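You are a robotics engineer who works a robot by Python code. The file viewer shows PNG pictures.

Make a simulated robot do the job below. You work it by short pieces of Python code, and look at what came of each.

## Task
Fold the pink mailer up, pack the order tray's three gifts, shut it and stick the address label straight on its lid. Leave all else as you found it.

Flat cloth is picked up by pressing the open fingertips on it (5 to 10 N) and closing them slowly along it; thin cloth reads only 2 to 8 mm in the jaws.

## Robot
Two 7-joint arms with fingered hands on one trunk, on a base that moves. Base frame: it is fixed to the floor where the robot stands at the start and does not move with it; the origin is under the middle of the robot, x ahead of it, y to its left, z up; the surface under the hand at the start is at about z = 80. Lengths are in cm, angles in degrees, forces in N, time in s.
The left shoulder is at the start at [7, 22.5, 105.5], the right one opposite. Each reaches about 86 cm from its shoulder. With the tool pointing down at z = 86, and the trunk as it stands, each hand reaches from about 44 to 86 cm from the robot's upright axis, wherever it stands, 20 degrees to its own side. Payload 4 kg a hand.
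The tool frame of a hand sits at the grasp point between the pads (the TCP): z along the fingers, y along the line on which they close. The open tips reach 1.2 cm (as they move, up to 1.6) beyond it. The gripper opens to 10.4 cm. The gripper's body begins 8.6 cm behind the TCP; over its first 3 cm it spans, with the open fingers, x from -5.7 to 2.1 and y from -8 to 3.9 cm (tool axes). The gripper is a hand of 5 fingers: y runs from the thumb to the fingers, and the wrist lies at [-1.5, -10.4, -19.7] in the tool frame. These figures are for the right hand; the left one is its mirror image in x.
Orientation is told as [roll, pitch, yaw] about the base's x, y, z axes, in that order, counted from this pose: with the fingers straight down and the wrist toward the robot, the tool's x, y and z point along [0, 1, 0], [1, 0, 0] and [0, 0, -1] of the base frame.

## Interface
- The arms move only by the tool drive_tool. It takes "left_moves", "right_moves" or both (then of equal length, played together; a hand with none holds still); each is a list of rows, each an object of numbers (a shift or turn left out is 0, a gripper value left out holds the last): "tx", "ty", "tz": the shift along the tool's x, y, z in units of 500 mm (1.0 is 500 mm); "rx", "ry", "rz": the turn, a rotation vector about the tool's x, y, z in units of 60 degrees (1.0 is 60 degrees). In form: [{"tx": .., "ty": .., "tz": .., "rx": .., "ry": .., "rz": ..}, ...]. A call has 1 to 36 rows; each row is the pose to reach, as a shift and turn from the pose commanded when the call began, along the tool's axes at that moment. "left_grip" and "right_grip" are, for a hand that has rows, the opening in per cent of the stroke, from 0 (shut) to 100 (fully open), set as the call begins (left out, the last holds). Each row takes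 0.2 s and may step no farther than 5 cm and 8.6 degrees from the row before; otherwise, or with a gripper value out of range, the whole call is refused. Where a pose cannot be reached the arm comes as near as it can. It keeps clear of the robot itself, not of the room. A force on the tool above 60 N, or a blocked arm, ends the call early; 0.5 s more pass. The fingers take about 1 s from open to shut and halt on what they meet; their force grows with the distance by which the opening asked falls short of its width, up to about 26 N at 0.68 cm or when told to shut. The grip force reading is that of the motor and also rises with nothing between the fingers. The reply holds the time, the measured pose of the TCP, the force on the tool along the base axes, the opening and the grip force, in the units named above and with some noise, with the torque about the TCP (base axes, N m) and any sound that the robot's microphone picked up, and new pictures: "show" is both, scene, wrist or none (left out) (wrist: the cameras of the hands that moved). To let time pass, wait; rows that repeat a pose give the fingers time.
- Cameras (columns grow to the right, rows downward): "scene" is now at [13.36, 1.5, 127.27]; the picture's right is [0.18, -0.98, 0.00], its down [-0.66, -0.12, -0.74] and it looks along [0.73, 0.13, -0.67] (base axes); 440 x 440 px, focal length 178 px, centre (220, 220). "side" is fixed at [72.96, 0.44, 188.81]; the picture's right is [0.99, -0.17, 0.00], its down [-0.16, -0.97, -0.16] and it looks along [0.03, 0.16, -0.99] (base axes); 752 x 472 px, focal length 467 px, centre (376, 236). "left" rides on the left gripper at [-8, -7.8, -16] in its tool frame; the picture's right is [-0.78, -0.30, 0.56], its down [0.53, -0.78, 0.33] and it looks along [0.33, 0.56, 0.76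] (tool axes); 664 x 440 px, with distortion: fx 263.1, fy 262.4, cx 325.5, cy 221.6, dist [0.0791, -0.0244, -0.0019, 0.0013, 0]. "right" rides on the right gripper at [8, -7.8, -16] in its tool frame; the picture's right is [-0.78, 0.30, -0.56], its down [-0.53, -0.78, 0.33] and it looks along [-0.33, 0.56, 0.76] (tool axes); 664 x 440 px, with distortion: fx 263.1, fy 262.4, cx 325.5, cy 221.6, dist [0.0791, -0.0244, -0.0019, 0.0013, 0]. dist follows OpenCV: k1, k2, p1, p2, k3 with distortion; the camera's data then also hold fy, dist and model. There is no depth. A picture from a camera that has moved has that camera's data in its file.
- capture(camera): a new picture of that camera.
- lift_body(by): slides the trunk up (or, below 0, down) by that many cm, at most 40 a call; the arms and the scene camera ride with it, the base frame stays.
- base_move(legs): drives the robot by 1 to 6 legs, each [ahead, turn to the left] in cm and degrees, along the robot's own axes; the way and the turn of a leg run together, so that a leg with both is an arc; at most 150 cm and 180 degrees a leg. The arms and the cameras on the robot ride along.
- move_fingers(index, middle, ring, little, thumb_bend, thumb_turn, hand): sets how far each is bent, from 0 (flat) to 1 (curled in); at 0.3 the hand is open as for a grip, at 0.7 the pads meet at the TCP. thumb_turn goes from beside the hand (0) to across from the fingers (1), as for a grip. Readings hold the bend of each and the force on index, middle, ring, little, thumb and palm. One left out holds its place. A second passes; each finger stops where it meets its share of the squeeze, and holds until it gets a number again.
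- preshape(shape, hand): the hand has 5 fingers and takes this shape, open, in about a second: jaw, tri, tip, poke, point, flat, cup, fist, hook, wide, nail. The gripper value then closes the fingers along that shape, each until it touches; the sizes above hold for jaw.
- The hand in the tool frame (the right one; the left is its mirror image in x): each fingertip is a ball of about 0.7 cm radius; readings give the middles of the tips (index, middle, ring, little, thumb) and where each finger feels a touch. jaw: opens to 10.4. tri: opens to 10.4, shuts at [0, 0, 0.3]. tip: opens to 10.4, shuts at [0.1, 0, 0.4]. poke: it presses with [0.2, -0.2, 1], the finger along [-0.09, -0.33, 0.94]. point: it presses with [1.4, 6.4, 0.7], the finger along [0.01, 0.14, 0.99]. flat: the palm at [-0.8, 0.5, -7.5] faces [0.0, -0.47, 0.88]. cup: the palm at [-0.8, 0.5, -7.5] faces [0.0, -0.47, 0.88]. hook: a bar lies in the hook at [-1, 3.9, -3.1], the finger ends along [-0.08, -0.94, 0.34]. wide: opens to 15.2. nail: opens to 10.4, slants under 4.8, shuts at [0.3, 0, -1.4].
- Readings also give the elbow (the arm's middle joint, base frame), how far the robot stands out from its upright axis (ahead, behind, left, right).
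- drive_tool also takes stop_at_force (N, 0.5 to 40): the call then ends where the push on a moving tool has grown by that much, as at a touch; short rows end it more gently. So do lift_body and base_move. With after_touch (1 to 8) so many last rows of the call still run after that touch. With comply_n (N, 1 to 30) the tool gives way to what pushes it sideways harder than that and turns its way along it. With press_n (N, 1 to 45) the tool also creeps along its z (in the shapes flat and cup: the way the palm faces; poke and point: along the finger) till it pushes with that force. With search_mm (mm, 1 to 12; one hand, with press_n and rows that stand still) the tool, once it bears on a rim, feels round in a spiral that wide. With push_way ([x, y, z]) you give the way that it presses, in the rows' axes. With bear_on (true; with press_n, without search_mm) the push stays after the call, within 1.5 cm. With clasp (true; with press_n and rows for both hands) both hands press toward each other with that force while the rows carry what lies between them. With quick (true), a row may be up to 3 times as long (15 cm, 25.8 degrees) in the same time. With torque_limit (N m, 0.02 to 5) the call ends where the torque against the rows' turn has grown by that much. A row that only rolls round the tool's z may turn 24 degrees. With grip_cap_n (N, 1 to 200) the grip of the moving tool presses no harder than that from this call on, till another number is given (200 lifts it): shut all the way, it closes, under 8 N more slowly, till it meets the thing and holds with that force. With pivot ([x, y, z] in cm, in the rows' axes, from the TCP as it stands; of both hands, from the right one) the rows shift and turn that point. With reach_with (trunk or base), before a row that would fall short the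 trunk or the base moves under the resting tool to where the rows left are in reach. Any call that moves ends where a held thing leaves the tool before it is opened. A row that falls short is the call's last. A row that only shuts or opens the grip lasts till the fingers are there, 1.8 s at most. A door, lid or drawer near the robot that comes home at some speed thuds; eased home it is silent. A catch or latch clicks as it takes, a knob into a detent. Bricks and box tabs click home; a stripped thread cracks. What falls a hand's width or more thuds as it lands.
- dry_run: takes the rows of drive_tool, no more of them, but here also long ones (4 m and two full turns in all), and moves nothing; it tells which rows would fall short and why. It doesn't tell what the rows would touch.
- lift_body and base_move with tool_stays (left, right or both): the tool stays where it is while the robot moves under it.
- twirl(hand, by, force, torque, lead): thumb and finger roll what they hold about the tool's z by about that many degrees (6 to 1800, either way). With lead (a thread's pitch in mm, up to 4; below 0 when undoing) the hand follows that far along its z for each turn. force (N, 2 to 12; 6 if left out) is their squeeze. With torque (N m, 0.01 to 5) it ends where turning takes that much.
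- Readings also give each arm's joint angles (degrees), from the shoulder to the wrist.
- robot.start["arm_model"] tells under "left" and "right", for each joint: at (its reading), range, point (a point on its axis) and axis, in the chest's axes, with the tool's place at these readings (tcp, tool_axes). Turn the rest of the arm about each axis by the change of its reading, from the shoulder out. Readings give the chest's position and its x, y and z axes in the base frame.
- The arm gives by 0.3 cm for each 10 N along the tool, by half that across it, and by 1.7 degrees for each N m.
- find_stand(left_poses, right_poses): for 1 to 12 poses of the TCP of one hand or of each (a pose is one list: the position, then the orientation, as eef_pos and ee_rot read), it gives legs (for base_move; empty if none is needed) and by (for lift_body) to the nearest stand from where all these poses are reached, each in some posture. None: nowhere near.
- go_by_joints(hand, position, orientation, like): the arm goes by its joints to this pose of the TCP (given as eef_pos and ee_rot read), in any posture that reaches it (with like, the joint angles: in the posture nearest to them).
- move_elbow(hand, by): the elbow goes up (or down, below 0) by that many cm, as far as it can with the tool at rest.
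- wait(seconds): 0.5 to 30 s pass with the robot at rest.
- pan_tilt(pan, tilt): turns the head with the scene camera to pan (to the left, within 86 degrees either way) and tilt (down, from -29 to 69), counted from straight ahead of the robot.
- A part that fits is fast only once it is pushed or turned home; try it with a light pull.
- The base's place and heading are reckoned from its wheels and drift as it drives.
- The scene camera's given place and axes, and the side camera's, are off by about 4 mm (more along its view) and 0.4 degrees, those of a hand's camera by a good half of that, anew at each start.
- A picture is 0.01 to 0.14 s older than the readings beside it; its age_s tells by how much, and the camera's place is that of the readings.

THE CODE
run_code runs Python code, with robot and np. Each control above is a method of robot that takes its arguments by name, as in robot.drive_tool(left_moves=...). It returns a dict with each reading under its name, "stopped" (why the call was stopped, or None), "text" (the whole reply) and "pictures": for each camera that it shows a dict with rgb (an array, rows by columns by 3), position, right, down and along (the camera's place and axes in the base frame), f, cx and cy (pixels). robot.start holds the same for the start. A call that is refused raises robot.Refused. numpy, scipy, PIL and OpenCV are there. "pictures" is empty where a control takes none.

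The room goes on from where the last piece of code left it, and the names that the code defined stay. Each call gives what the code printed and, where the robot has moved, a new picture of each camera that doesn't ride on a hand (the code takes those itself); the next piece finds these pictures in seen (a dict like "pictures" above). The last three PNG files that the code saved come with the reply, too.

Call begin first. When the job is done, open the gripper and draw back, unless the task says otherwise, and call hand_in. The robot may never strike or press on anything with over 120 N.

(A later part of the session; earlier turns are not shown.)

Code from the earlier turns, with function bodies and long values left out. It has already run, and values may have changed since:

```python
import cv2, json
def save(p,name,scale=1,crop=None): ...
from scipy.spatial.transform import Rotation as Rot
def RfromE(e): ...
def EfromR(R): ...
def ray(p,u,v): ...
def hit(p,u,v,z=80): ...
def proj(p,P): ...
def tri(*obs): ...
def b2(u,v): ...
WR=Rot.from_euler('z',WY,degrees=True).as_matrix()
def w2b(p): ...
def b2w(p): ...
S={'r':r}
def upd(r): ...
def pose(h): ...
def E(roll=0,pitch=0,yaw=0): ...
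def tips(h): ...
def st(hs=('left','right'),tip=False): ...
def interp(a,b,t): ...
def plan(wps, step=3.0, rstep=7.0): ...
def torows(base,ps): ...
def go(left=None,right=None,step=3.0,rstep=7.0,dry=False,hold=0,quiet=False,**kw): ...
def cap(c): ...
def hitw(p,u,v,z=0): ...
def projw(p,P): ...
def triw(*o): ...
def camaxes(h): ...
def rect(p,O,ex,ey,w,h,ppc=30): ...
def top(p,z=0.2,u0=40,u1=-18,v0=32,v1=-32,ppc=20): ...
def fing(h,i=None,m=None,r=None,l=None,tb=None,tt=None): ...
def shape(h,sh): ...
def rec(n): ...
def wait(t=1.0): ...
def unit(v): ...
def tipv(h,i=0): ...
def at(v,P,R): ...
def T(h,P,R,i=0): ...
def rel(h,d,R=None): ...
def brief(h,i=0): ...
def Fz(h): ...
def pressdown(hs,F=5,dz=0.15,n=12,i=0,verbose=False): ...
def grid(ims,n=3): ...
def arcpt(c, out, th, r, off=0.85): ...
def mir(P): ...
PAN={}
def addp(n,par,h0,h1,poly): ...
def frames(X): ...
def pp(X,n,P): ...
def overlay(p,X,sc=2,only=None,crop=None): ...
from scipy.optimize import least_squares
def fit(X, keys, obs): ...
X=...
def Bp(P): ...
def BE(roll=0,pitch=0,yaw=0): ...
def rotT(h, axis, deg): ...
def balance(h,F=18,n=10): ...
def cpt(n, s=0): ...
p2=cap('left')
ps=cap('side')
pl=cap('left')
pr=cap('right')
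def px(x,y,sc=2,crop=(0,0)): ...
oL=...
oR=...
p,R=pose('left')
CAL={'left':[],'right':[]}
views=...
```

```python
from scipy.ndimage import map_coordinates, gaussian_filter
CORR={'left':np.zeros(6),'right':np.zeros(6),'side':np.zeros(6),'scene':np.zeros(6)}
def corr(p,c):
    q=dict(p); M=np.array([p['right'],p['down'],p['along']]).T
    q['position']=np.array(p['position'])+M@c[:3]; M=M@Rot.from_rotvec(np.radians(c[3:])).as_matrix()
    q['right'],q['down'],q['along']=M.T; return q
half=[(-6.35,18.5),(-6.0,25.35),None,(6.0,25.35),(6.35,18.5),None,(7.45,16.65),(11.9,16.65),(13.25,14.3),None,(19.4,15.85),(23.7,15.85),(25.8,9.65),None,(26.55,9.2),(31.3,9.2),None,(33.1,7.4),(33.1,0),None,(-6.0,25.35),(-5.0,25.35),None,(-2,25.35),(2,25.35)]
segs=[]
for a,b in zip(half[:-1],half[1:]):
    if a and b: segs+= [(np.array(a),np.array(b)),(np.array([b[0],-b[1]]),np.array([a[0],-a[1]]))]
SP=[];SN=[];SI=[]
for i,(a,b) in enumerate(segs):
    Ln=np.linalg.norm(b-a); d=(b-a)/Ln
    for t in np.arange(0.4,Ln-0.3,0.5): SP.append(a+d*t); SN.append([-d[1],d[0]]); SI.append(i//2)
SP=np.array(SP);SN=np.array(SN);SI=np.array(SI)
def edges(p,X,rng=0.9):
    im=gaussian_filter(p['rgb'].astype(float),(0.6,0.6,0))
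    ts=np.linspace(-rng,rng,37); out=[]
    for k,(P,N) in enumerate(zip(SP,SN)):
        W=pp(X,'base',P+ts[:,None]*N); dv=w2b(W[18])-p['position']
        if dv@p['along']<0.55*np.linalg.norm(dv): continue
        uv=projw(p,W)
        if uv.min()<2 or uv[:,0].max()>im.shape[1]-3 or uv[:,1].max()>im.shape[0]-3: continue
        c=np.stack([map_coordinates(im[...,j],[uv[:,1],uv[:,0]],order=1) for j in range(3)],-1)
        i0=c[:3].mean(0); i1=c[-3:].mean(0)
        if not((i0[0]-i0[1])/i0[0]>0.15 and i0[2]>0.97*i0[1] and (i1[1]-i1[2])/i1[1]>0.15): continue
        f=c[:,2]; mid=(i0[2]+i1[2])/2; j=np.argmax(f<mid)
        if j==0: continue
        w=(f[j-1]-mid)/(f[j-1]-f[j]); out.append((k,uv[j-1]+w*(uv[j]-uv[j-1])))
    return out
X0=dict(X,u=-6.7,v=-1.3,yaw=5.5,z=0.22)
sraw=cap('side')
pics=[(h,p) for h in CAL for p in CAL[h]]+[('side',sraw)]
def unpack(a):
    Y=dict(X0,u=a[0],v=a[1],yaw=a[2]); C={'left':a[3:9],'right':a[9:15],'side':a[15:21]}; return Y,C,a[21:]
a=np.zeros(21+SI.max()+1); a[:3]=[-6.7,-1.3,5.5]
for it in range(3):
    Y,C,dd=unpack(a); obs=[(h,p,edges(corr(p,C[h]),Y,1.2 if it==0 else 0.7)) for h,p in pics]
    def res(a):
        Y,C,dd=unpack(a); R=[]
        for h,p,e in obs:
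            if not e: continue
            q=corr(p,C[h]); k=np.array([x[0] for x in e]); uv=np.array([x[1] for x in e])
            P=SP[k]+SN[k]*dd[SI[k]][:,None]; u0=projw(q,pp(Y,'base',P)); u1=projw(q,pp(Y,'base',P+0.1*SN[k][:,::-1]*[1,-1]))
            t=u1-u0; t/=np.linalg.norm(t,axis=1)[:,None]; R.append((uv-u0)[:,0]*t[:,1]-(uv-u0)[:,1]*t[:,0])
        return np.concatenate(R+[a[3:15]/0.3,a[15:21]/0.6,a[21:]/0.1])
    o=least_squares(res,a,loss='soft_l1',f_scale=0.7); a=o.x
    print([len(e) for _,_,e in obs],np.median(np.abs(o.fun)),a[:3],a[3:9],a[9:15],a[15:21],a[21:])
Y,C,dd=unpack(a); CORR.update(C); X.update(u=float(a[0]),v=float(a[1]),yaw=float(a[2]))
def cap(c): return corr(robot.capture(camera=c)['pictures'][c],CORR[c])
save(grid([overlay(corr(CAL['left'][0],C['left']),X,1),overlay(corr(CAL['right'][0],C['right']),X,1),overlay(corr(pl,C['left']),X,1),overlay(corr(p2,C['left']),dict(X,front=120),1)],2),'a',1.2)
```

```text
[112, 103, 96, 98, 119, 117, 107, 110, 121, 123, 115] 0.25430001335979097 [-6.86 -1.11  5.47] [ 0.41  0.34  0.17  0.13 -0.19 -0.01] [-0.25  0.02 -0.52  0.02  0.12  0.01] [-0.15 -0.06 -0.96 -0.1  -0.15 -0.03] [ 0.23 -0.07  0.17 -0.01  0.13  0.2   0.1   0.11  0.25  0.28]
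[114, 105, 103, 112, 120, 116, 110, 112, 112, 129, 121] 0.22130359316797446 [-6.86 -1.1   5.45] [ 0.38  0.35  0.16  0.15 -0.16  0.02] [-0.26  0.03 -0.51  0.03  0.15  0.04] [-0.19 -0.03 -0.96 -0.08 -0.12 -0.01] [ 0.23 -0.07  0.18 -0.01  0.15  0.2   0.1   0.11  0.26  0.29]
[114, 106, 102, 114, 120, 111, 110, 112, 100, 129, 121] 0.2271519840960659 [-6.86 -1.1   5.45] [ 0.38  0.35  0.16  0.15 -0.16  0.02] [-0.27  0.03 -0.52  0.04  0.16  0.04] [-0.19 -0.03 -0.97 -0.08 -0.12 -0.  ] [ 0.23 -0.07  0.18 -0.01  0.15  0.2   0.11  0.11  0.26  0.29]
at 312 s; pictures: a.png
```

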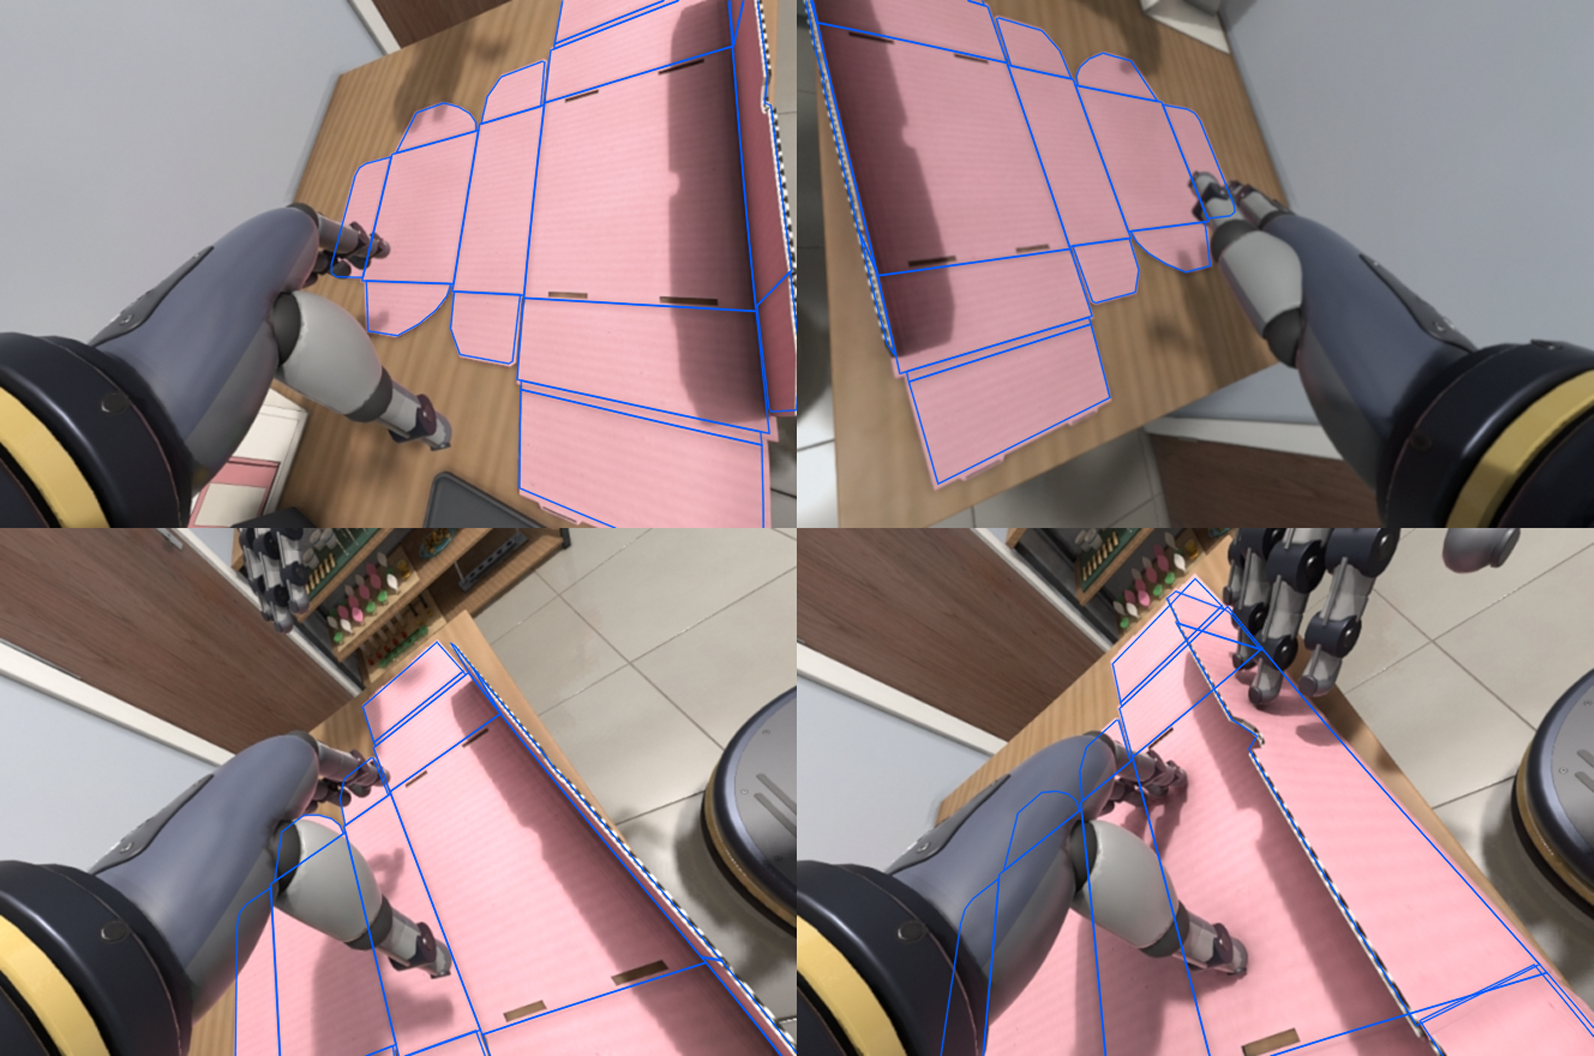

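```python
for d in PAN.values():
    for k in ('h0','h1','poly'): d[k]=d[k]*1.008
A=6.68*1.008; Bv=10.75*1.008
X['z']=0.2
KN=np.array([[0.9,2.1,-6.5],[-1.1,2.75,-6.2],[-2.9,2.3,-6.4],[-4.5,0.9,-7.1]])
def chain(K,tip,Ls,side,ratio=0.8):
    d=tip-K; D=np.linalg.norm(d); Ls=np.array(Ls,float)
    if D>Ls.sum(): Ls*=D/Ls.sum()
    def pts(b):
        an=np.array([0,b,b*(1+ratio)]); return np.cumsum(np.stack([Ls*np.cos(an),Ls*np.sin(an)],1),0)
    bs=np.linspace(0,2.0,81); b=bs[np.argmin([abs(np.linalg.norm(pts(b)[-1])-D) for b in bs])]
    P=pts(b); an=np.arctan2(P[-1,1],P[-1,0]); P=P@np.array([[np.cos(an),-np.sin(an)],[np.sin(an),np.cos(an)]])
    e1=d/D; e2=unit(side-(side@e1)*e1)
    return [K]+[K+p[0]*e1+p[1]*e2 for p in P[:2]]+[tip]
def balls(h,ft=None):
    ft=np.array(S['r'][h+'_fingertips'] if ft is None else ft,float).copy(); sg=1 if h=='right' else -1; ft[:,0]*=sg
    out=[]
    def seg(n,a,b,r0,r1):
        k=max(2,int(np.linalg.norm(b-a)/0.7)+1)
        for t in np.linspace(0,1,k): out.append((n,a+(b-a)*t,r0+(r1-r0)*t))
    for i,n in enumerate(['idx','mid','ring','lit']):
        d=unit(ft[i]-KN[i]); J=chain(KN[i],ft[i],[4.2,2.6,2.0] if i<3 else [3.6,2.2,1.8],np.cross([1,0,0],d))
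        seg(n+'1',J[0],J[1],1.2,1.05); seg(n+'2',J[1],J[2],1.05,0.9); seg(n+'3',J[2],J[3],0.9,0.7)
        seg('palm',KN[i],np.array([-1.5+(KN[i,0]+1.8)*0.55,-3.8,-11.3]),1.3,2.0)
    Kt=np.array([0.8,-3.0,-10.0]); J=chain(Kt,ft[4],[4.8,3.4,2.4],np.array([-1.5,1.0,-6.0])-(Kt+ft[4])/2)
    seg('th1',J[0],J[1],1.9,1.5); seg('th2',J[1],J[2],1.2,1.1); seg('th3',J[2],J[3],1.0,0.75)
    seg('wrist',np.array([-1.5,-6.3,-14.3]),np.array([-1.5,-10.4,-19.7]),3.6,4.7)
    cp=np.array([8,-7.8,-16.])+np.array([0.33,-0.56,-0.76])*1.3
    out.append(('cam',cp,2.6)); seg('stalk',cp,np.array([1.5,-8,-16.5]),0.9,0.9)
    return [o[0] for o in out],np.array([o[1] for o in out])*[sg,1,1],np.array([o[2] for o in out])
def drawhand(im,p,h,sc,ps_=None,ft=None,off=(0,0)):
    n,C,r=balls(h,ft); P,R=ps_ or pose(h); W=C@R.T+P
    z=(w2b(W)-p['position'])@p['along']; uv=(projw(p,W)+.5)*sc-.5-np.array(off)*sc
    for q,rr,zz in zip(uv,r,z):
        if zz>5 and abs(q).max()<5000: cv2.circle(im,(int(q[0]),int(q[1])),int(rr*p['f']/zz*sc),(0,255,0),1,cv2.LINE_AA)
    return im
def pdist(W,X,names=None):
    Fm=frames(X); out={}
    for n,d in PAN.items():
        if names and n not in names: continue
        Lc=(W-Fm[n][:3,3])@Fm[n][:3,:3]; P=d['poly'][:,:2]; a=P; b=np.roll(P,-1,0); q=Lc[:,None,:2]
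        t=np.clip(((q-a)*(b-a)).sum(-1)/((b-a)**2).sum(-1),0,1); e=np.linalg.norm(q-(a+t[...,None]*(b-a)),axis=-1).min(1)
        cr=((a[:,1]>q[...,1])!=(b[:,1]>q[...,1]))&(q[...,0]<(b[:,0]-a[:,0])*(q[...,1]-a[:,1])/(b[:,1]-a[:,1]+1e-12)+a[:,0])
        e=np.where(cr.sum(1)%2==1,0,e); out[n]=np.hypot(e,Lc[:,2])-0.13
    return out
OBST={'table':([-14.5,-28.7,-4],[41,48,0]),'tray':([-12.5,26,0],[3.7,47.5,1.0]),'gifts':([-9,27.5,0],[2.5,45,3]),'disp':([3,33,0],[20,47,7.5]),'card':([20.5,27.3,0],[41,70,27]),'wall':([41,-100,-80],[60,100,200])}
def clear(h,ps_,X,ft=None,thr=0.6,other=None,pr_=True):
    n,C,r=balls(h,ft); W=C@ps_[1].T+ps_[0]; D=pdist(W,X)
    for k,(lo,hi) in OBST.items(): D[k]=np.linalg.norm(np.maximum(np.maximum(np.array(lo)-W,W-np.array(hi)),0),axis=1)
    if other:
        h2='left' if h=='right' else 'right'; n2,C2,r2=balls(h2,other[1] if len(other)>1 else None); W2=C2@other[0][1].T+other[0][0]
        D['OTHER']=(np.linalg.norm(W[:,None]-W2[None],axis=-1)-r2[None]).min(1)-1.0
    res=[]
    for k,d in D.items():
        d=d-r; seen_={}
        for i in np.argsort(d):
            if d[i]>thr: break
            if n[i] not in seen_: seen_[n[i]]=d[i]
        if seen_: res.append(k+':'+','.join(f'{a}{b:+.1f}' for a,b in list(seen_.items())[:4]))
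    s_='  '.join(res)
    if pr_: print(s_ or 'clear')
    return s_
go(left=([-2,14,20],E(0,-20,-75)),right=([0,-10,12],E(0,0,0)),quiet=True)
shape('right','point'); wait(1.5)
pl=cap('left'); ps=cap('side')
save(drawhand(overlay(pl,X,2.5,only=['x']),pl,'right',2.5)[:700,400:1500],'a')
im=overlay(ps,X,4); drawhand(im,ps,'right',4); drawhand(im,ps,'left',4); save(im[600:1888,900:2100],'b')
```

```text
at 319 s; pictures: scene, side, a.png, b.png
```

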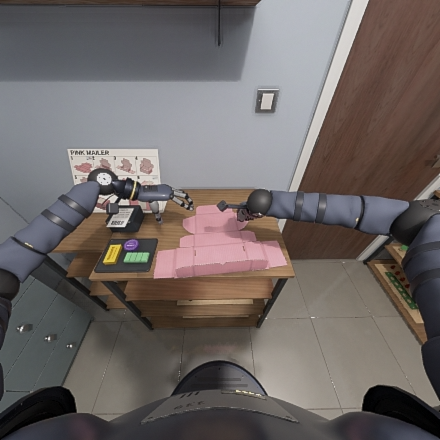

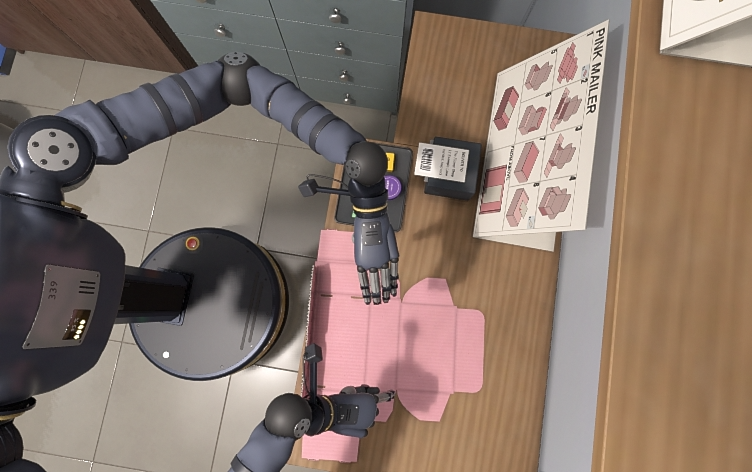

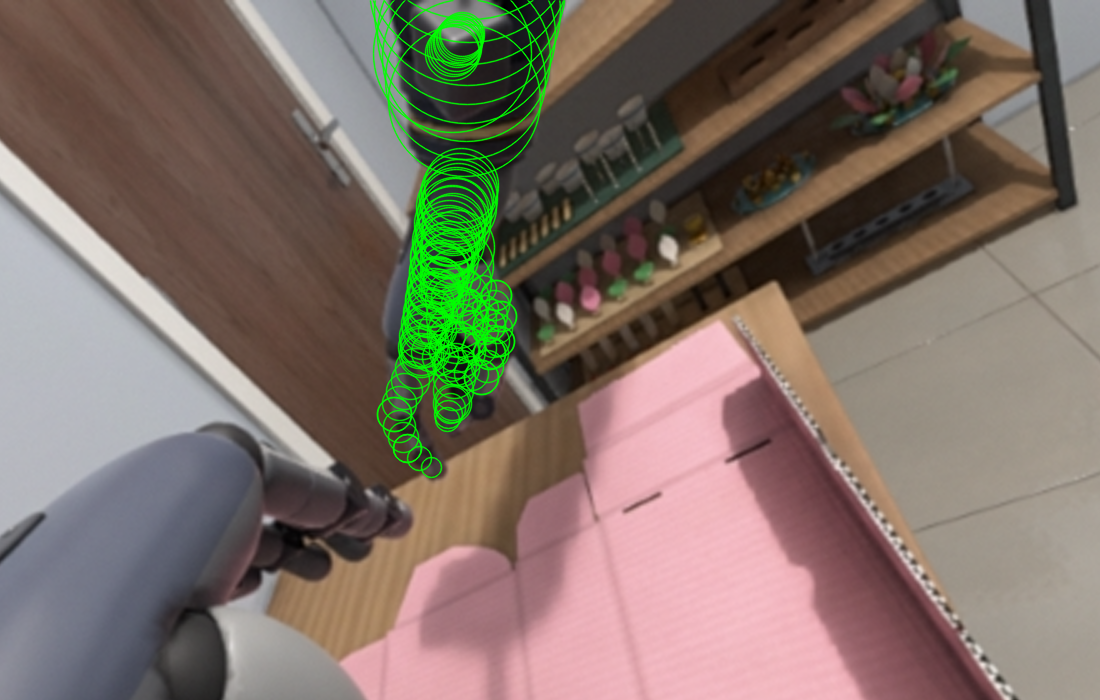

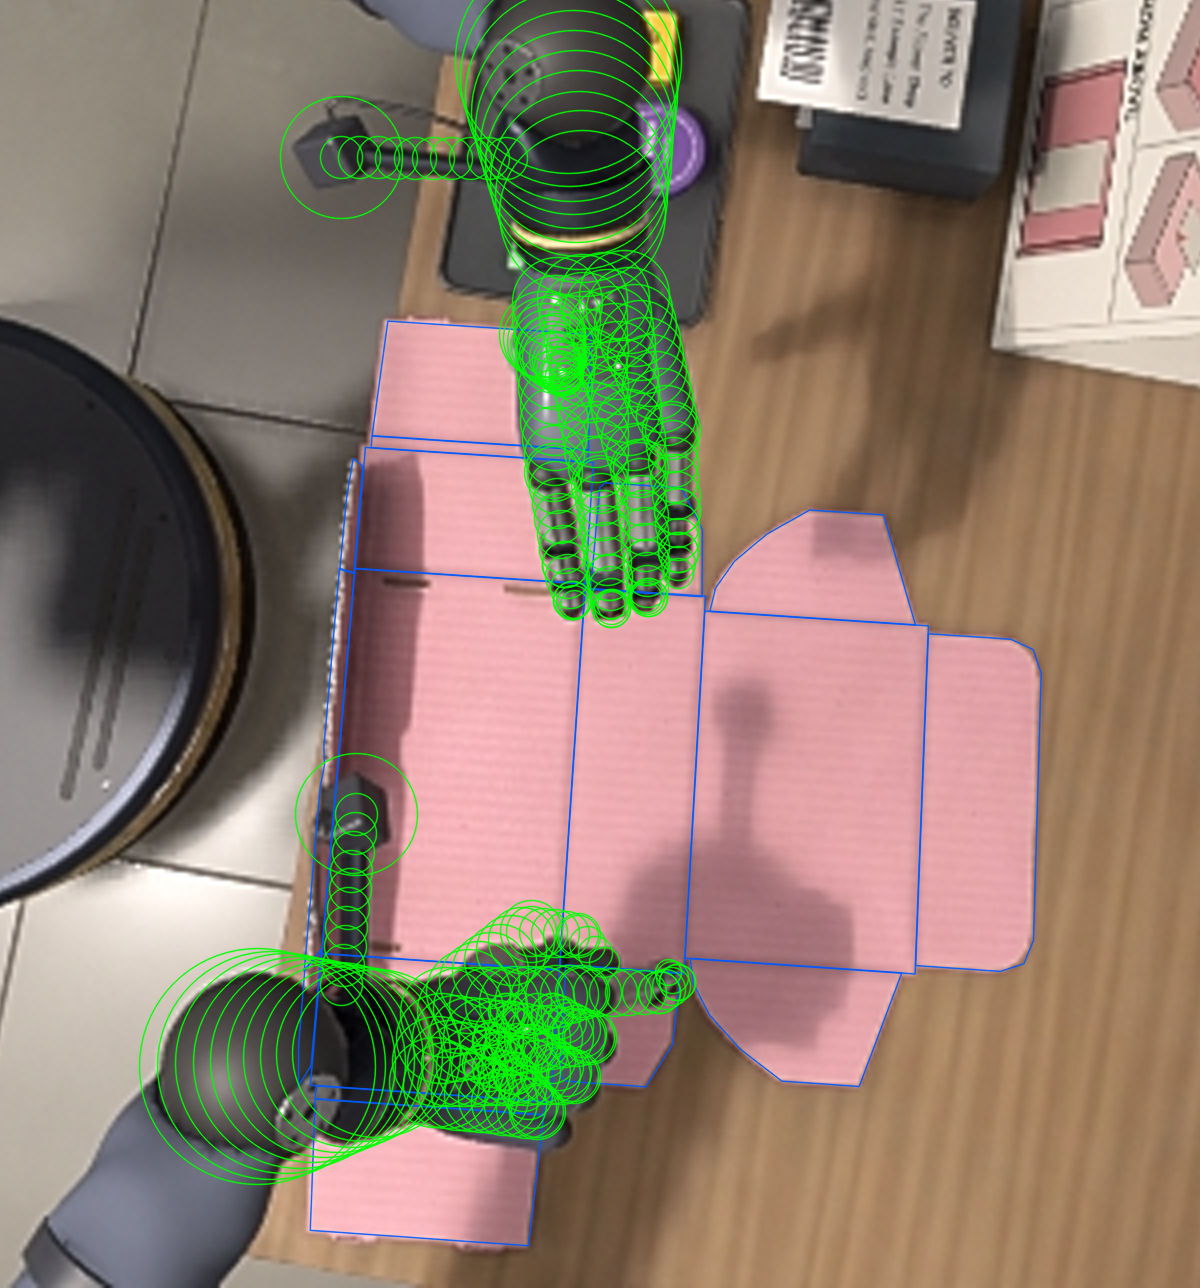

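```python
KN=np.array([[0.9,2.5,-7.0],[-1.1,3.1,-6.7],[-2.9,2.7,-6.9],[-4.6,1.4,-7.4]])
def balls(h,ft=None):
    ft=np.array(S['r'][h+'_fingertips'] if ft is None else ft,float).copy(); sg=1 if h=='right' else -1
    if ft[3,0]>0: ft[:,0]*=-1
    key=(h,ft.tobytes())
    if key in BC: return BC[key]
    out=[]
    def seg(n,a,b,r0,r1):
        k=max(2,int(np.linalg.norm(b-a)/0.8)+1)
        for t in np.linspace(0,1,k): out.append((n,a+(b-a)*t,r0+(r1-r0)*t))
    for i,n in enumerate(['idx','mid','ring','lit']):
        d=unit(ft[i]-KN[i]); J=chain(KN[i],ft[i],[4.2,2.5,1.9] if i<3 else [3.6,2.2,1.8],np.cross([1,0,0],d))
        seg(n+'1',J[0],J[1],1.2,1.0); seg(n+'2',J[1],J[2],1.0,0.9); seg(n+'3',J[2],J[3],0.9,0.7)
        seg('palm',KN[i],np.array([-1.5+(KN[i,0]+1.8)*0.55,-3.6,-11.5]),1.35,2.1)
    Kt=np.array([0.6,-3.0,-10.0]); J=chain(Kt,ft[4],[4.8,3.4,2.4],np.array([0.0,2.0,-8.0])-(Kt+ft[4])/2)
    seg('th1',J[0],J[1],1.8,1.5); seg('th2',J[1],J[2],1.2,1.1); seg('th3',J[2],J[3],1.0,0.75)
    seg('wrist',np.array([-1.5,-6.5,-14.5]),np.array([-1.5,-10.4,-19.7]),3.4,4.2)
    cp=np.array([8,-7.8,-16.])+np.array([0.33,-0.56,-0.76])*1.3
    out.append(('cam',cp,2.2)); seg('stalk',cp,np.array([1.5,-8,-16.5]),0.8,0.8)
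    BC[key]=[o[0] for o in out],np.array([o[1] for o in out])*[sg,1,1],np.array([o[2] for o in out]); return BC[key]
BC={}
FT=dict(point=S['r']['right_fingertips'],flat=[[1.2,9.6,-2.4],[-1.13,10.63,-1.98],[-3.2,9.8,-2.37],[-5.43,7.62,-3.62],[4.05,5.62,-4.7]],jaw=[[0.6,5.9,0.3],[-1.1,5.9,0.4],[-2.8,6,0],[-4.3,5.7,-1.9],[0,-6,0.2]],shut=[[0.6,0.7,0.4],[-1.1,0.7,0.4],[-2.7,0.8,0],[-4.2,1,-1.2],[0,-0.8,0.3]],poke=[[0.22,0.04,0.32],[-0.9,-0.4,-4.6],[-2.5,-0.7,-5.4],[-3.7,-0.8,-6.0],[1.1,0.1,-3.6]])
def ftv(h,sh,i): return np.array(FT[sh][i])*[1 if h=='right' else -1,1,1]
print(FT['point'])
go(right=([2,-30,14],E(0,0,45)),quiet=True); shape('right','flat')
RL=BE(0,0,0)
go(left=[([-8,10,18],E(0,-5,-30)),(Bp([-A,3.5,13]),RL)],left_grip=55,hold=3)
clear('left',(Bp([-A,3.5,5.0]),RL),X)
go(left=(Bp([-A,3.5,5.0]),RL),step=1.5,hold=2)
go(left=(None,None),left_grip=0,grip_cap_n=14,hold=6); st('left',True)
pl=cap('left'); save(overlay(pl,X,1.5),'a')
```

```text
[[1.36, 6.33, -0.06], [-1.04, -0.68, -5.72], [-2.46, -0.88, -6.26], [-3.71, -1.1, -6.77], [1.8, 3.01, -2.69]]
  > left joints allow a turn about the tool's z of: [260.0, -70.0]
left p [-13.99   1.59  12.98] e [0.1 0.  5.4] F [0.6 0.5 0.9] w 5.69 gf 0.1 ff [0.0, 0.1, 0.0, 0.1, 0.0, 0.0] q [54, 20, -71, 121, 23, -110, 82] elb [-26.  32.  23.]
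clear
  > left joints allow a turn about the tool's z of: [250.0, -20.0]
left p [-13.9    1.74   4.9 ] e [0.1 0.  5.3] F [-0.5 -0.2  0.2] w 5.69 gf 0.2 ff [0.0, 0.0, 0.0, 0.1, 0.0, 0.1] q [48, 22, -77, 116, 15, -100, 84] elb [-28.  33.  20.]
  > left joints allow a turn about the tool's z of: [250.0, -20.0]
left p [-13.89   1.73   4.93] e [0.  0.  5.2] F [ 0.2  0.3 -0.2] w 0.01 gf 14.3 ff [6.5, 3.2, 1.4, 0.5, 11.6, 0.0] q [48, 22, -77, 116, 15, -100, 84] elb [-28.  33.  20.]
  > left joints allow a turn about the tool's z of: [250.0, -20.0]
left p [-13.89   1.73   4.93] e [0.  0.  5.2] F [ 0.2  0.3 -0.2] w 0.01 gf 14.3 ff [6.5, 3.2, 1.4, 0.5, 11.6, 0.0] q [48, 22, -77, 116, 15, -100, 84] elb [-28.  33.  20.]
   tips [[-13.31, 1.18, 4.47], [-13.63, 2.9, 4.61], [-13.73, 4.41, 4.89], [-14.03, 6.02, 6.17], [-14.78, 1.69, 4.75]] bend [0.7, 0.71, 0.71, 0.72, 0.68, 1.0]
at 333 s; pictures: scene, side, a.png
```

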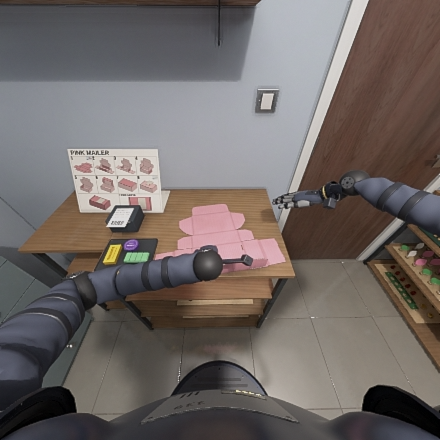

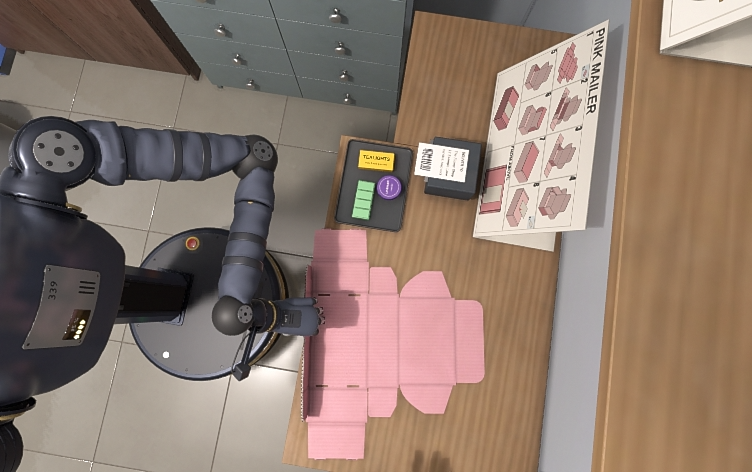

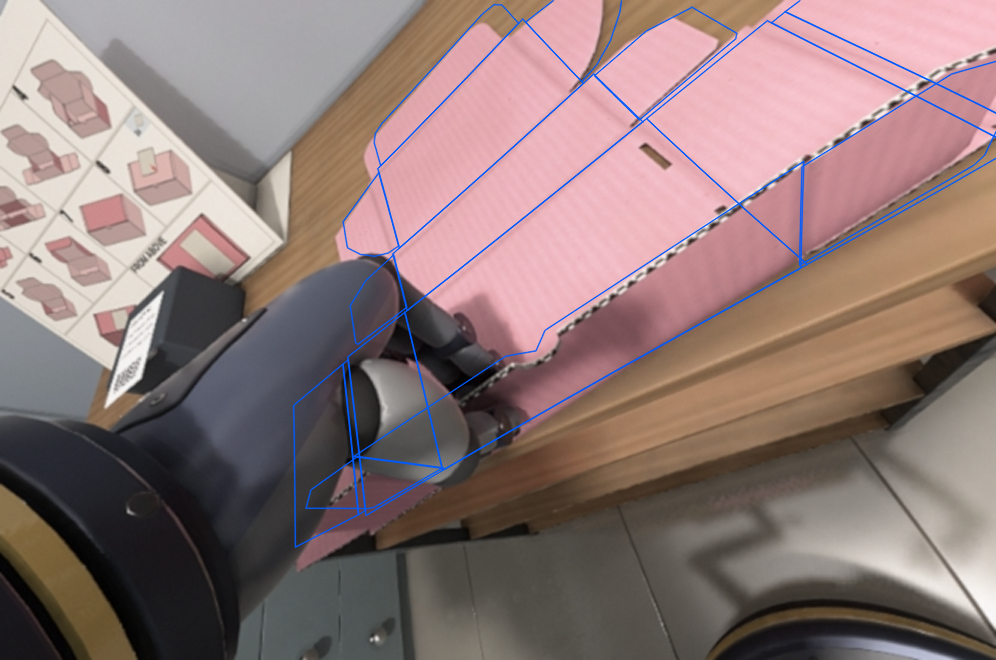

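```python
from scipy.optimize import minimize
def masks(p):
    im=p['rgb'].astype(float)+1; R,G,B=im[...,0],im[...,1],im[...,2]
    pink=((R-G)/R>0.13)&(B>0.95*G)&(R>70)&(R>B*1.08); tab=((G-B)/G>0.14)&(R>G)
    return pink,tab
def sil(p,X,k=3,roi=None):
    H,Wd=p['rgb'].shape[:2]; x0,y0,x1,y1=roi or (0,0,Wd,H); m=np.zeros(((y1-y0)*k,(x1-x0)*k),np.uint8); Fm=frames(X)
    for n,d in PAN.items():
        P=d['poly']@Fm[n][:3,:3].T+Fm[n][:3,3]; uv=(projw(p,P)-[x0,y0]+.5)*k-.5
        cv2.fillPoly(m,[np.round(uv*16).astype(np.int32)],255,cv2.LINE_8,4)
    return cv2.resize(m,(x1-x0,y1-y0),interpolation=cv2.INTER_AREA)/255.
def autofit(p,X,keys=('u','v','yaw'),roi=(230,200,545,472)):
    pink,tab=masks(p); x0,y0,x1,y1=roi
    cardm=np.zeros_like(pink); cardm[:240,470:]=True; pink=pink&~cardm
    wgt=(tab.astype(float)-pink)[y0:y1,x0:x1]; keys=list(keys); sc=np.array([1 if k in 'uvz' else (2 if k in('yaw','pitch','roll') else 8) for k in keys],float)
    def f(a): return (sil(p,dict(X,**dict(zip(keys,a*sc))),3,roi)*wgt).sum()
    a=np.array([X.get(k,0) for k in keys])/sc
    for s_ in (1.0,0.3):
        o=minimize(f,a,method='Nelder-Mead',options=dict(initial_simplex=np.vstack([a,a+s_*np.eye(len(a))]),xatol=0.02,fatol=0.5,maxfev=400)); a=o.x
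    Y=dict(X,**{k:round(float(v),2) for k,v in zip(keys,a*sc)}); print({k:Y[k] for k in keys}); return Y
ps=cap('side'); X=autofit(ps,X)
def carry(h,X,Y):  # hand pose that takes the blank from X to Y
    M=frames(Y)['base']@np.linalg.inv(frames(X)['base']); p,R=pose(h); return (M[:3,:3]@p+M[:3,3],M[:3,:3]@R)
Y1=dict(X,u=-4.5,v=-2.8,yaw=0,z=0.5); Y2=dict(X,u=-2,v=-2,yaw=-30,z=0.5)
path=[carry('left',X,Y1),carry('left',X,dict(Y1,u=-3,yaw=-15)),carry('left',X,Y2),carry('left',X,dict(Y2,z=0.2))]
d=go(left=path,dry=True)
if 'every row' in d['text']:
    go(left=path,step=0.8,rstep=2,hold=2)
    ps=cap('side'); X=autofit(ps,dict(Y2,z=0.2)); save(overlay(ps,X,4,crop=(250,210,510,472)),'a')
```

```text
{'u': -7.07, 'v': -0.8, 'yaw': 8.85}
every row is in reach
left fingertips at the last pose, as now bent (base frame): [[65.4, -1.1, 84.6], [66.7, 0.1, 84.7], [68.0, 1.0, 85.0], [69.1, 2.2, 86.3], [65.1, 0.3, 84.8]]
  > left joints allow a turn about the tool's z of: [180.0, -140.0]
left p [-5.87  4.31  4.95] e [ -0.1   0.  -33.1] F [ 0.3  0.2 -1.3] w 0.01 gf 13.3 ff [8.5, 2.8, 0.6, 0.1, 11.7, 0.0] q [57, 34, -76, 103, 40, -60, 39] elb [-28.  39.  25.]
{'u': -1.58, 'v': -1.68, 'yaw': -24.04}
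at 338 s; pictures: scene, side, a.png
```

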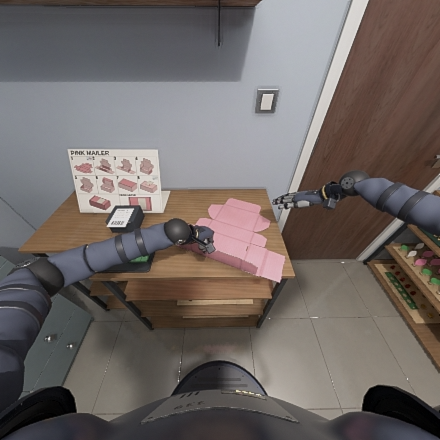

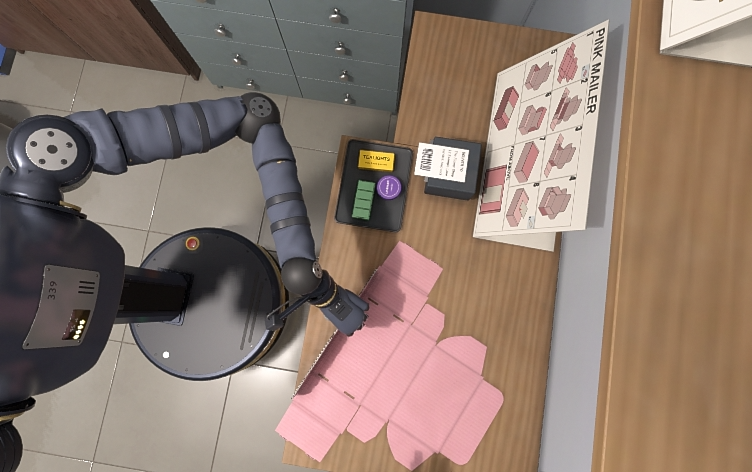

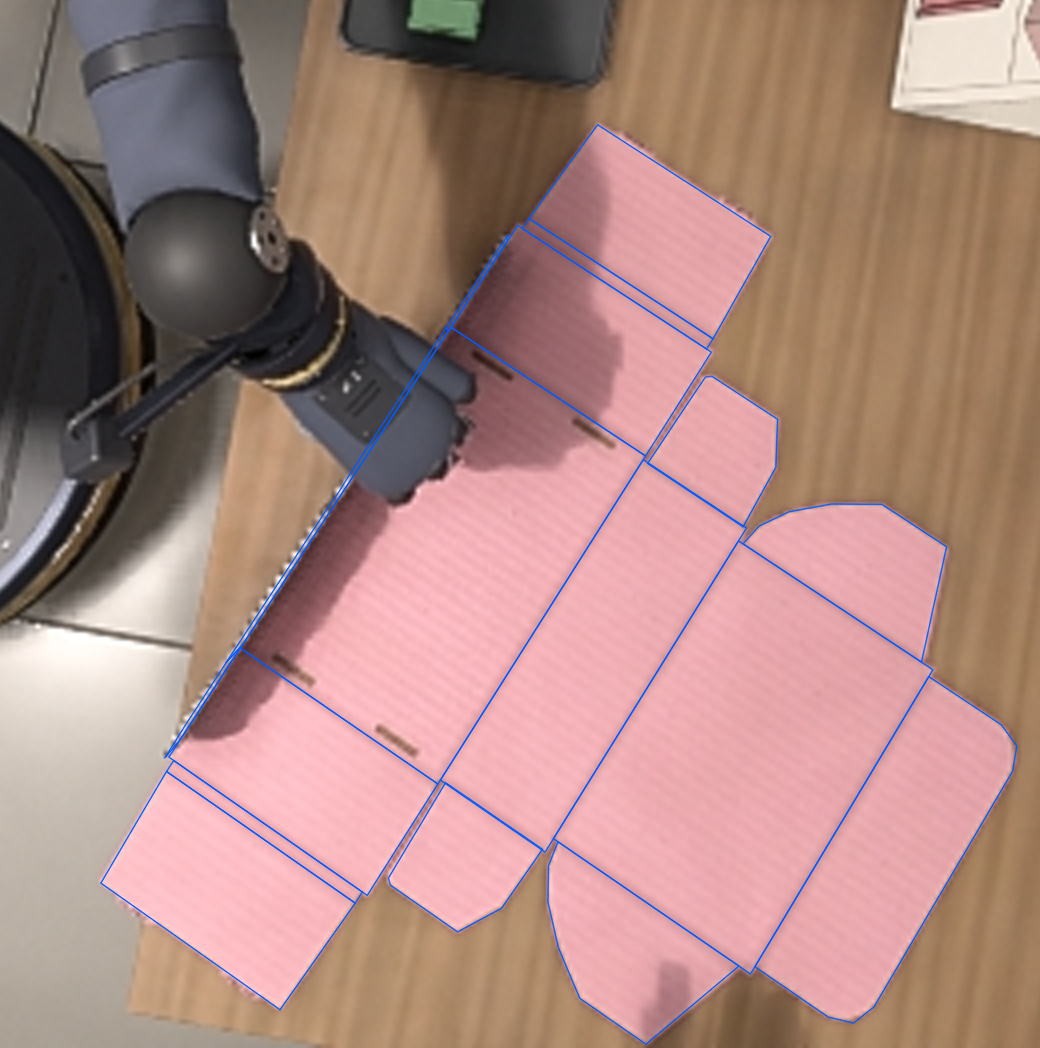

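```python
Y2=dict(X,u=-1.5,v=-2,yaw=-35,z=0.4)
go(left=[carry('left',X,Y2),carry('left',X,dict(Y2,z=0.2))],step=0.8,rstep=2,hold=2,quiet=True)
ps=cap('side'); X=autofit(ps,dict(Y2,z=0.2))
def backpose(th,r=5.6,y=-7.5,pitch=-20,yaw=100,off=1.0,i=4,sh='flat',roll=0):
    c,o=cpt('back',y); R=BE(0,pitch,yaw)@Rot.from_rotvec(np.radians(roll)*unit([0,0.88,0.47])).as_matrix()
    return at(ftv('right',sh,i),arcpt(c,o,th,r,off),R)
for th in (25,35,45,60,75,90,100):
    print(th,end=' '); clear('right',backpose(th),dict(X,back=th),FT['flat'])
go(right=[backpose(t) for t in (35,60,90)],dry=True);
```

```text
{'u': -1.07, 'v': -1.69, 'yaw': -31.79}
25 back:th2-0.2,th3-0.1  lid:th2-0.1,th3-0.0,idx1+0.3,idx2+0.3  earBR:th2-0.0,th3+0.3,th1+0.6  wingR:palm-1.0,th1-0.5,th2-0.2,th3+0.1  table:mid3+0.1,idx3+0.2,ring3+0.2,mid2+0.3
35 back:th2+0.1,th3+0.1  lid:th2+0.1,th3+0.2  earBR:th2+0.2,th3+0.5  wingR:palm-0.1,th1+0.1,th2+0.1,th3+0.3
45 back:th3+0.1,th2+0.3  lid:th2+0.3,th3+0.4  earBR:th2+0.5  wingR:th2+0.4,th3+0.5,th1+0.6
60 back:th3+0.1,th2+0.5  lid:th2+0.6
75 back:th3+0.1
90 back:th3+0.1
100 back:th3+0.1
every row is in reach
right fingertips at the last pose, as now bent (base frame): [[72.6, -16.7, 84.8], [75.1, -17.4, 84.6], [76.0, -19.5, 84.8], [76.1, -22.9, 85.1], [67.4, -18.3, 85.5]]
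at 340 s; pictures: scene, side
```

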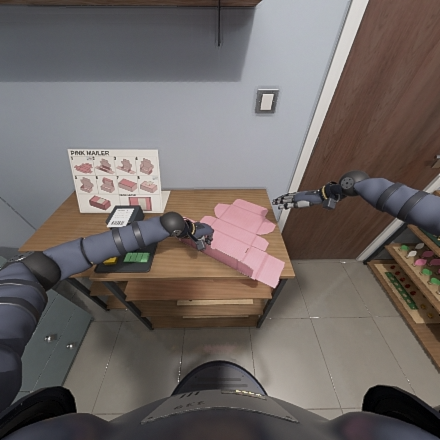

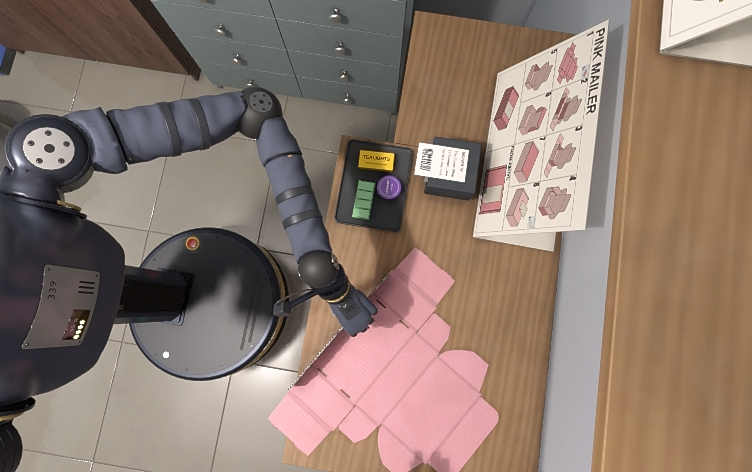

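```python
Xf=dict(X); G0=pose('left')
def tilt(phi,zf):  # blank pitched by phi with the front crease zf above the table
    fc=pp(Xf,'base',(-A,0)); xd=pp(Xf,'base',(1,0))-pp(Xf,'base',(0,0)); c=fc+xd*A*np.cos(np.radians(phi))
    return dict(Xf,u=c[0],v=c[1],z=0.2+zf-A*np.sin(np.radians(phi)),pitch=phi)
def gp(Y):
    M=frames(Y)['base']@np.linalg.inv(frames(Xf)['base']); return (M[:3,:3]@G0[0]+M[:3,3],M[:3,:3]@G0[1])
def shiftB(ps_,d): return (ps_[0]+Bp(d)-Bp([0,0,0]),ps_[1])
Yt=tilt(21,40.1*np.sin(np.radians(21)))
P25=backpose(27,pitch=-23)
for dy in (-22,-15,-10,-5,0): print(dy,end=' '); clear('right',shiftB(P25,[0,dy,0]),Yt,FT['flat'])
lp=[gp(tilt(a,40.1*np.sin(np.radians(a)))) for a in (7,14,21)]
d1=go(left=lp,dry=True); rp=[shiftB(P25,[0,-22,8]),shiftB(P25,[0,-22,0])]; d2=go(right=rp+[P25],dry=True)
if 'every row' in d1['text'] and 'every row' in d2['text']:
    go(right=rp,step=2); go(left=lp,step=0.8,rstep=2,hold=2)
    pr=cap('right'); save(overlay(pr,Yt,1.5),'a'); ps=cap('side'); save(overlay(ps,Yt,4,crop=(250,210,510,472)),'b')
```

```text
-22 clear
-15 table:idx3+0.6
-10 wingR:lit2-0.1,lit3+0.1,lit1+0.3,ring2+0.6  table:idx3+0.6
-5 lid:lit3+0.2,lit2+0.2  wingR:palm-0.5,lit2-0.5,lit1-0.5,lit3+0.1  table:idx3+0.6
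0 lid:lit2-0.5,lit1-0.5,palm+0.0,lit3+0.1  wingR:palm-1.9,lit1-0.4,th1+0.1,ring1+0.3  table:idx3+0.6
every row is in reach
left fingertips at the last pose, as now bent (base frame): [[67.8, -2.2, 98.3], [69.0, -1.4, 98.3], [70.4, -0.6, 98.7], [72.1, -0.2, 99.7], [67.6, -0.8, 98.8]]
right hand would fall short: row 15, 16 (row 15: joint 4 at its end (1 is at the shoulder); short by 0.9 cm and 0.0 degrees; the last pose is in reach with the trunk moved by -15.0 cm; with reach_with the robot looks for a place from which the rows are in reach)
right fingertips at the last pose, as now bent (base frame): [[75.5, -20.1, 81.1], [77.9, -20.8, 80.9], [78.8, -22.9, 81.1], [79.0, -26.3, 81.3], [70.2, -21.7, 81.6]]
at 340 s; pictures: scene, side
```

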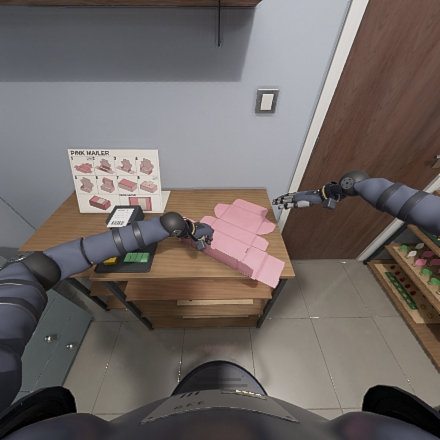

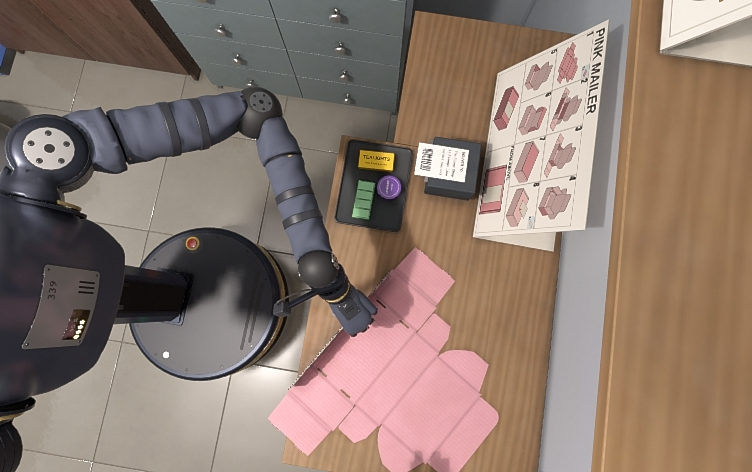

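```python
upd(robot.lift_body(by=-10,tool_stays='both')); st()
for dy in (-22,-15,-10,-5,0): print(dy,end=' '); clear('right',shiftB(P25,[-5,dy,0]),Yt,FT['flat'])
rp=[shiftB(P25,[-3,-24,8]),shiftB(P25,[-3,-24,0])]
d1=go(left=lp,dry=True); d2=go(right=rp+[shiftB(P25,[-5,0,0]),P25],dry=True)
if 'every row' in d1['text'] and 'every row' in d2['text']:
    go(right=rp,step=2); go(left=lp,step=0.8,rstep=2,hold=2)
    pr=cap('right'); save(overlay(pr,Yt,1.5),'a'); ps=cap('side'); save(overlay(ps,Yt,4,crop=(250,210,510,472)),'b')
```

```text
left p [-4.49  4.66  5.12] e [ -0.2   0.1 -44.3] F [-0.1 -0.1 -0.1] w 0.01 gf 13.6 ff [9.0, 2.2, 0.2, 0.1, 11.0, 0.0] q [70, 37, -74, 104, 61, -62, 23] elb [-26.  40.  22.]
right p [  1.77 -30.31  14.15] e [ 0.   0.1 44.9] F [-0.7 -0.7  1. ] w 0.01 gf 0.0 ff [0.0, 0.0, 0.0, 0.1, 0.0, 0.0] q [95, 57, -92, 82, 107, -58, -25] elb [-34. -50.  32.]
-22 table:idx3+0.6
-15 table:idx3+0.6
-10 table:idx3+0.6
-5 table:idx3+0.6
0 innerR:cam+0.2  wingR:palm-0.4  table:idx3+0.6
every row is in reach
left fingertips at the last pose, as now bent (base frame): [[67.8, -2.3, 98.1], [68.9, -1.5, 98.1], [70.4, -0.7, 98.5], [72.1, -0.3, 99.5], [67.6, -1.0, 98.7]]
every row is in reach
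right fingertips at the last pose, as now bent (base frame): [[75.2, -20.1, 81.3], [77.7, -20.8, 81.1], [78.6, -22.9, 81.2], [78.7, -26.3, 81.5], [70.0, -21.7, 81.7]]
  > right joints allow a turn about the tool's z of: [50.0, -100.0]
right p [ -7.59 -37.83  -4.71] e [  0.3 -22.7  67.9] F [-0.1  0.4 -0.6] w 0.01 gf 0.0 ff [0.0, 0.1, 0.1, 0.0, 0.1, 0.0] q [52, 66, -73, 67, 150, -61, -101] elb [-41. -52.  22.]
  > left joints allow a turn about the tool's z of: [70.0, -120.0]
left p [-3.31  3.73 18.72] e [ -4.9  20.7 -45.2] F [-0.2 -0.8 -1.4] w 0.01 gf 13.9 ff [8.3, 1.9, 0.5, 0.1, 10.5, 0.0] q [89, 20, -70, 79, 85, -92, 15] elb [-21.  32.  31.]
at 349 s; pictures: scene, side, a.png, b.png
```

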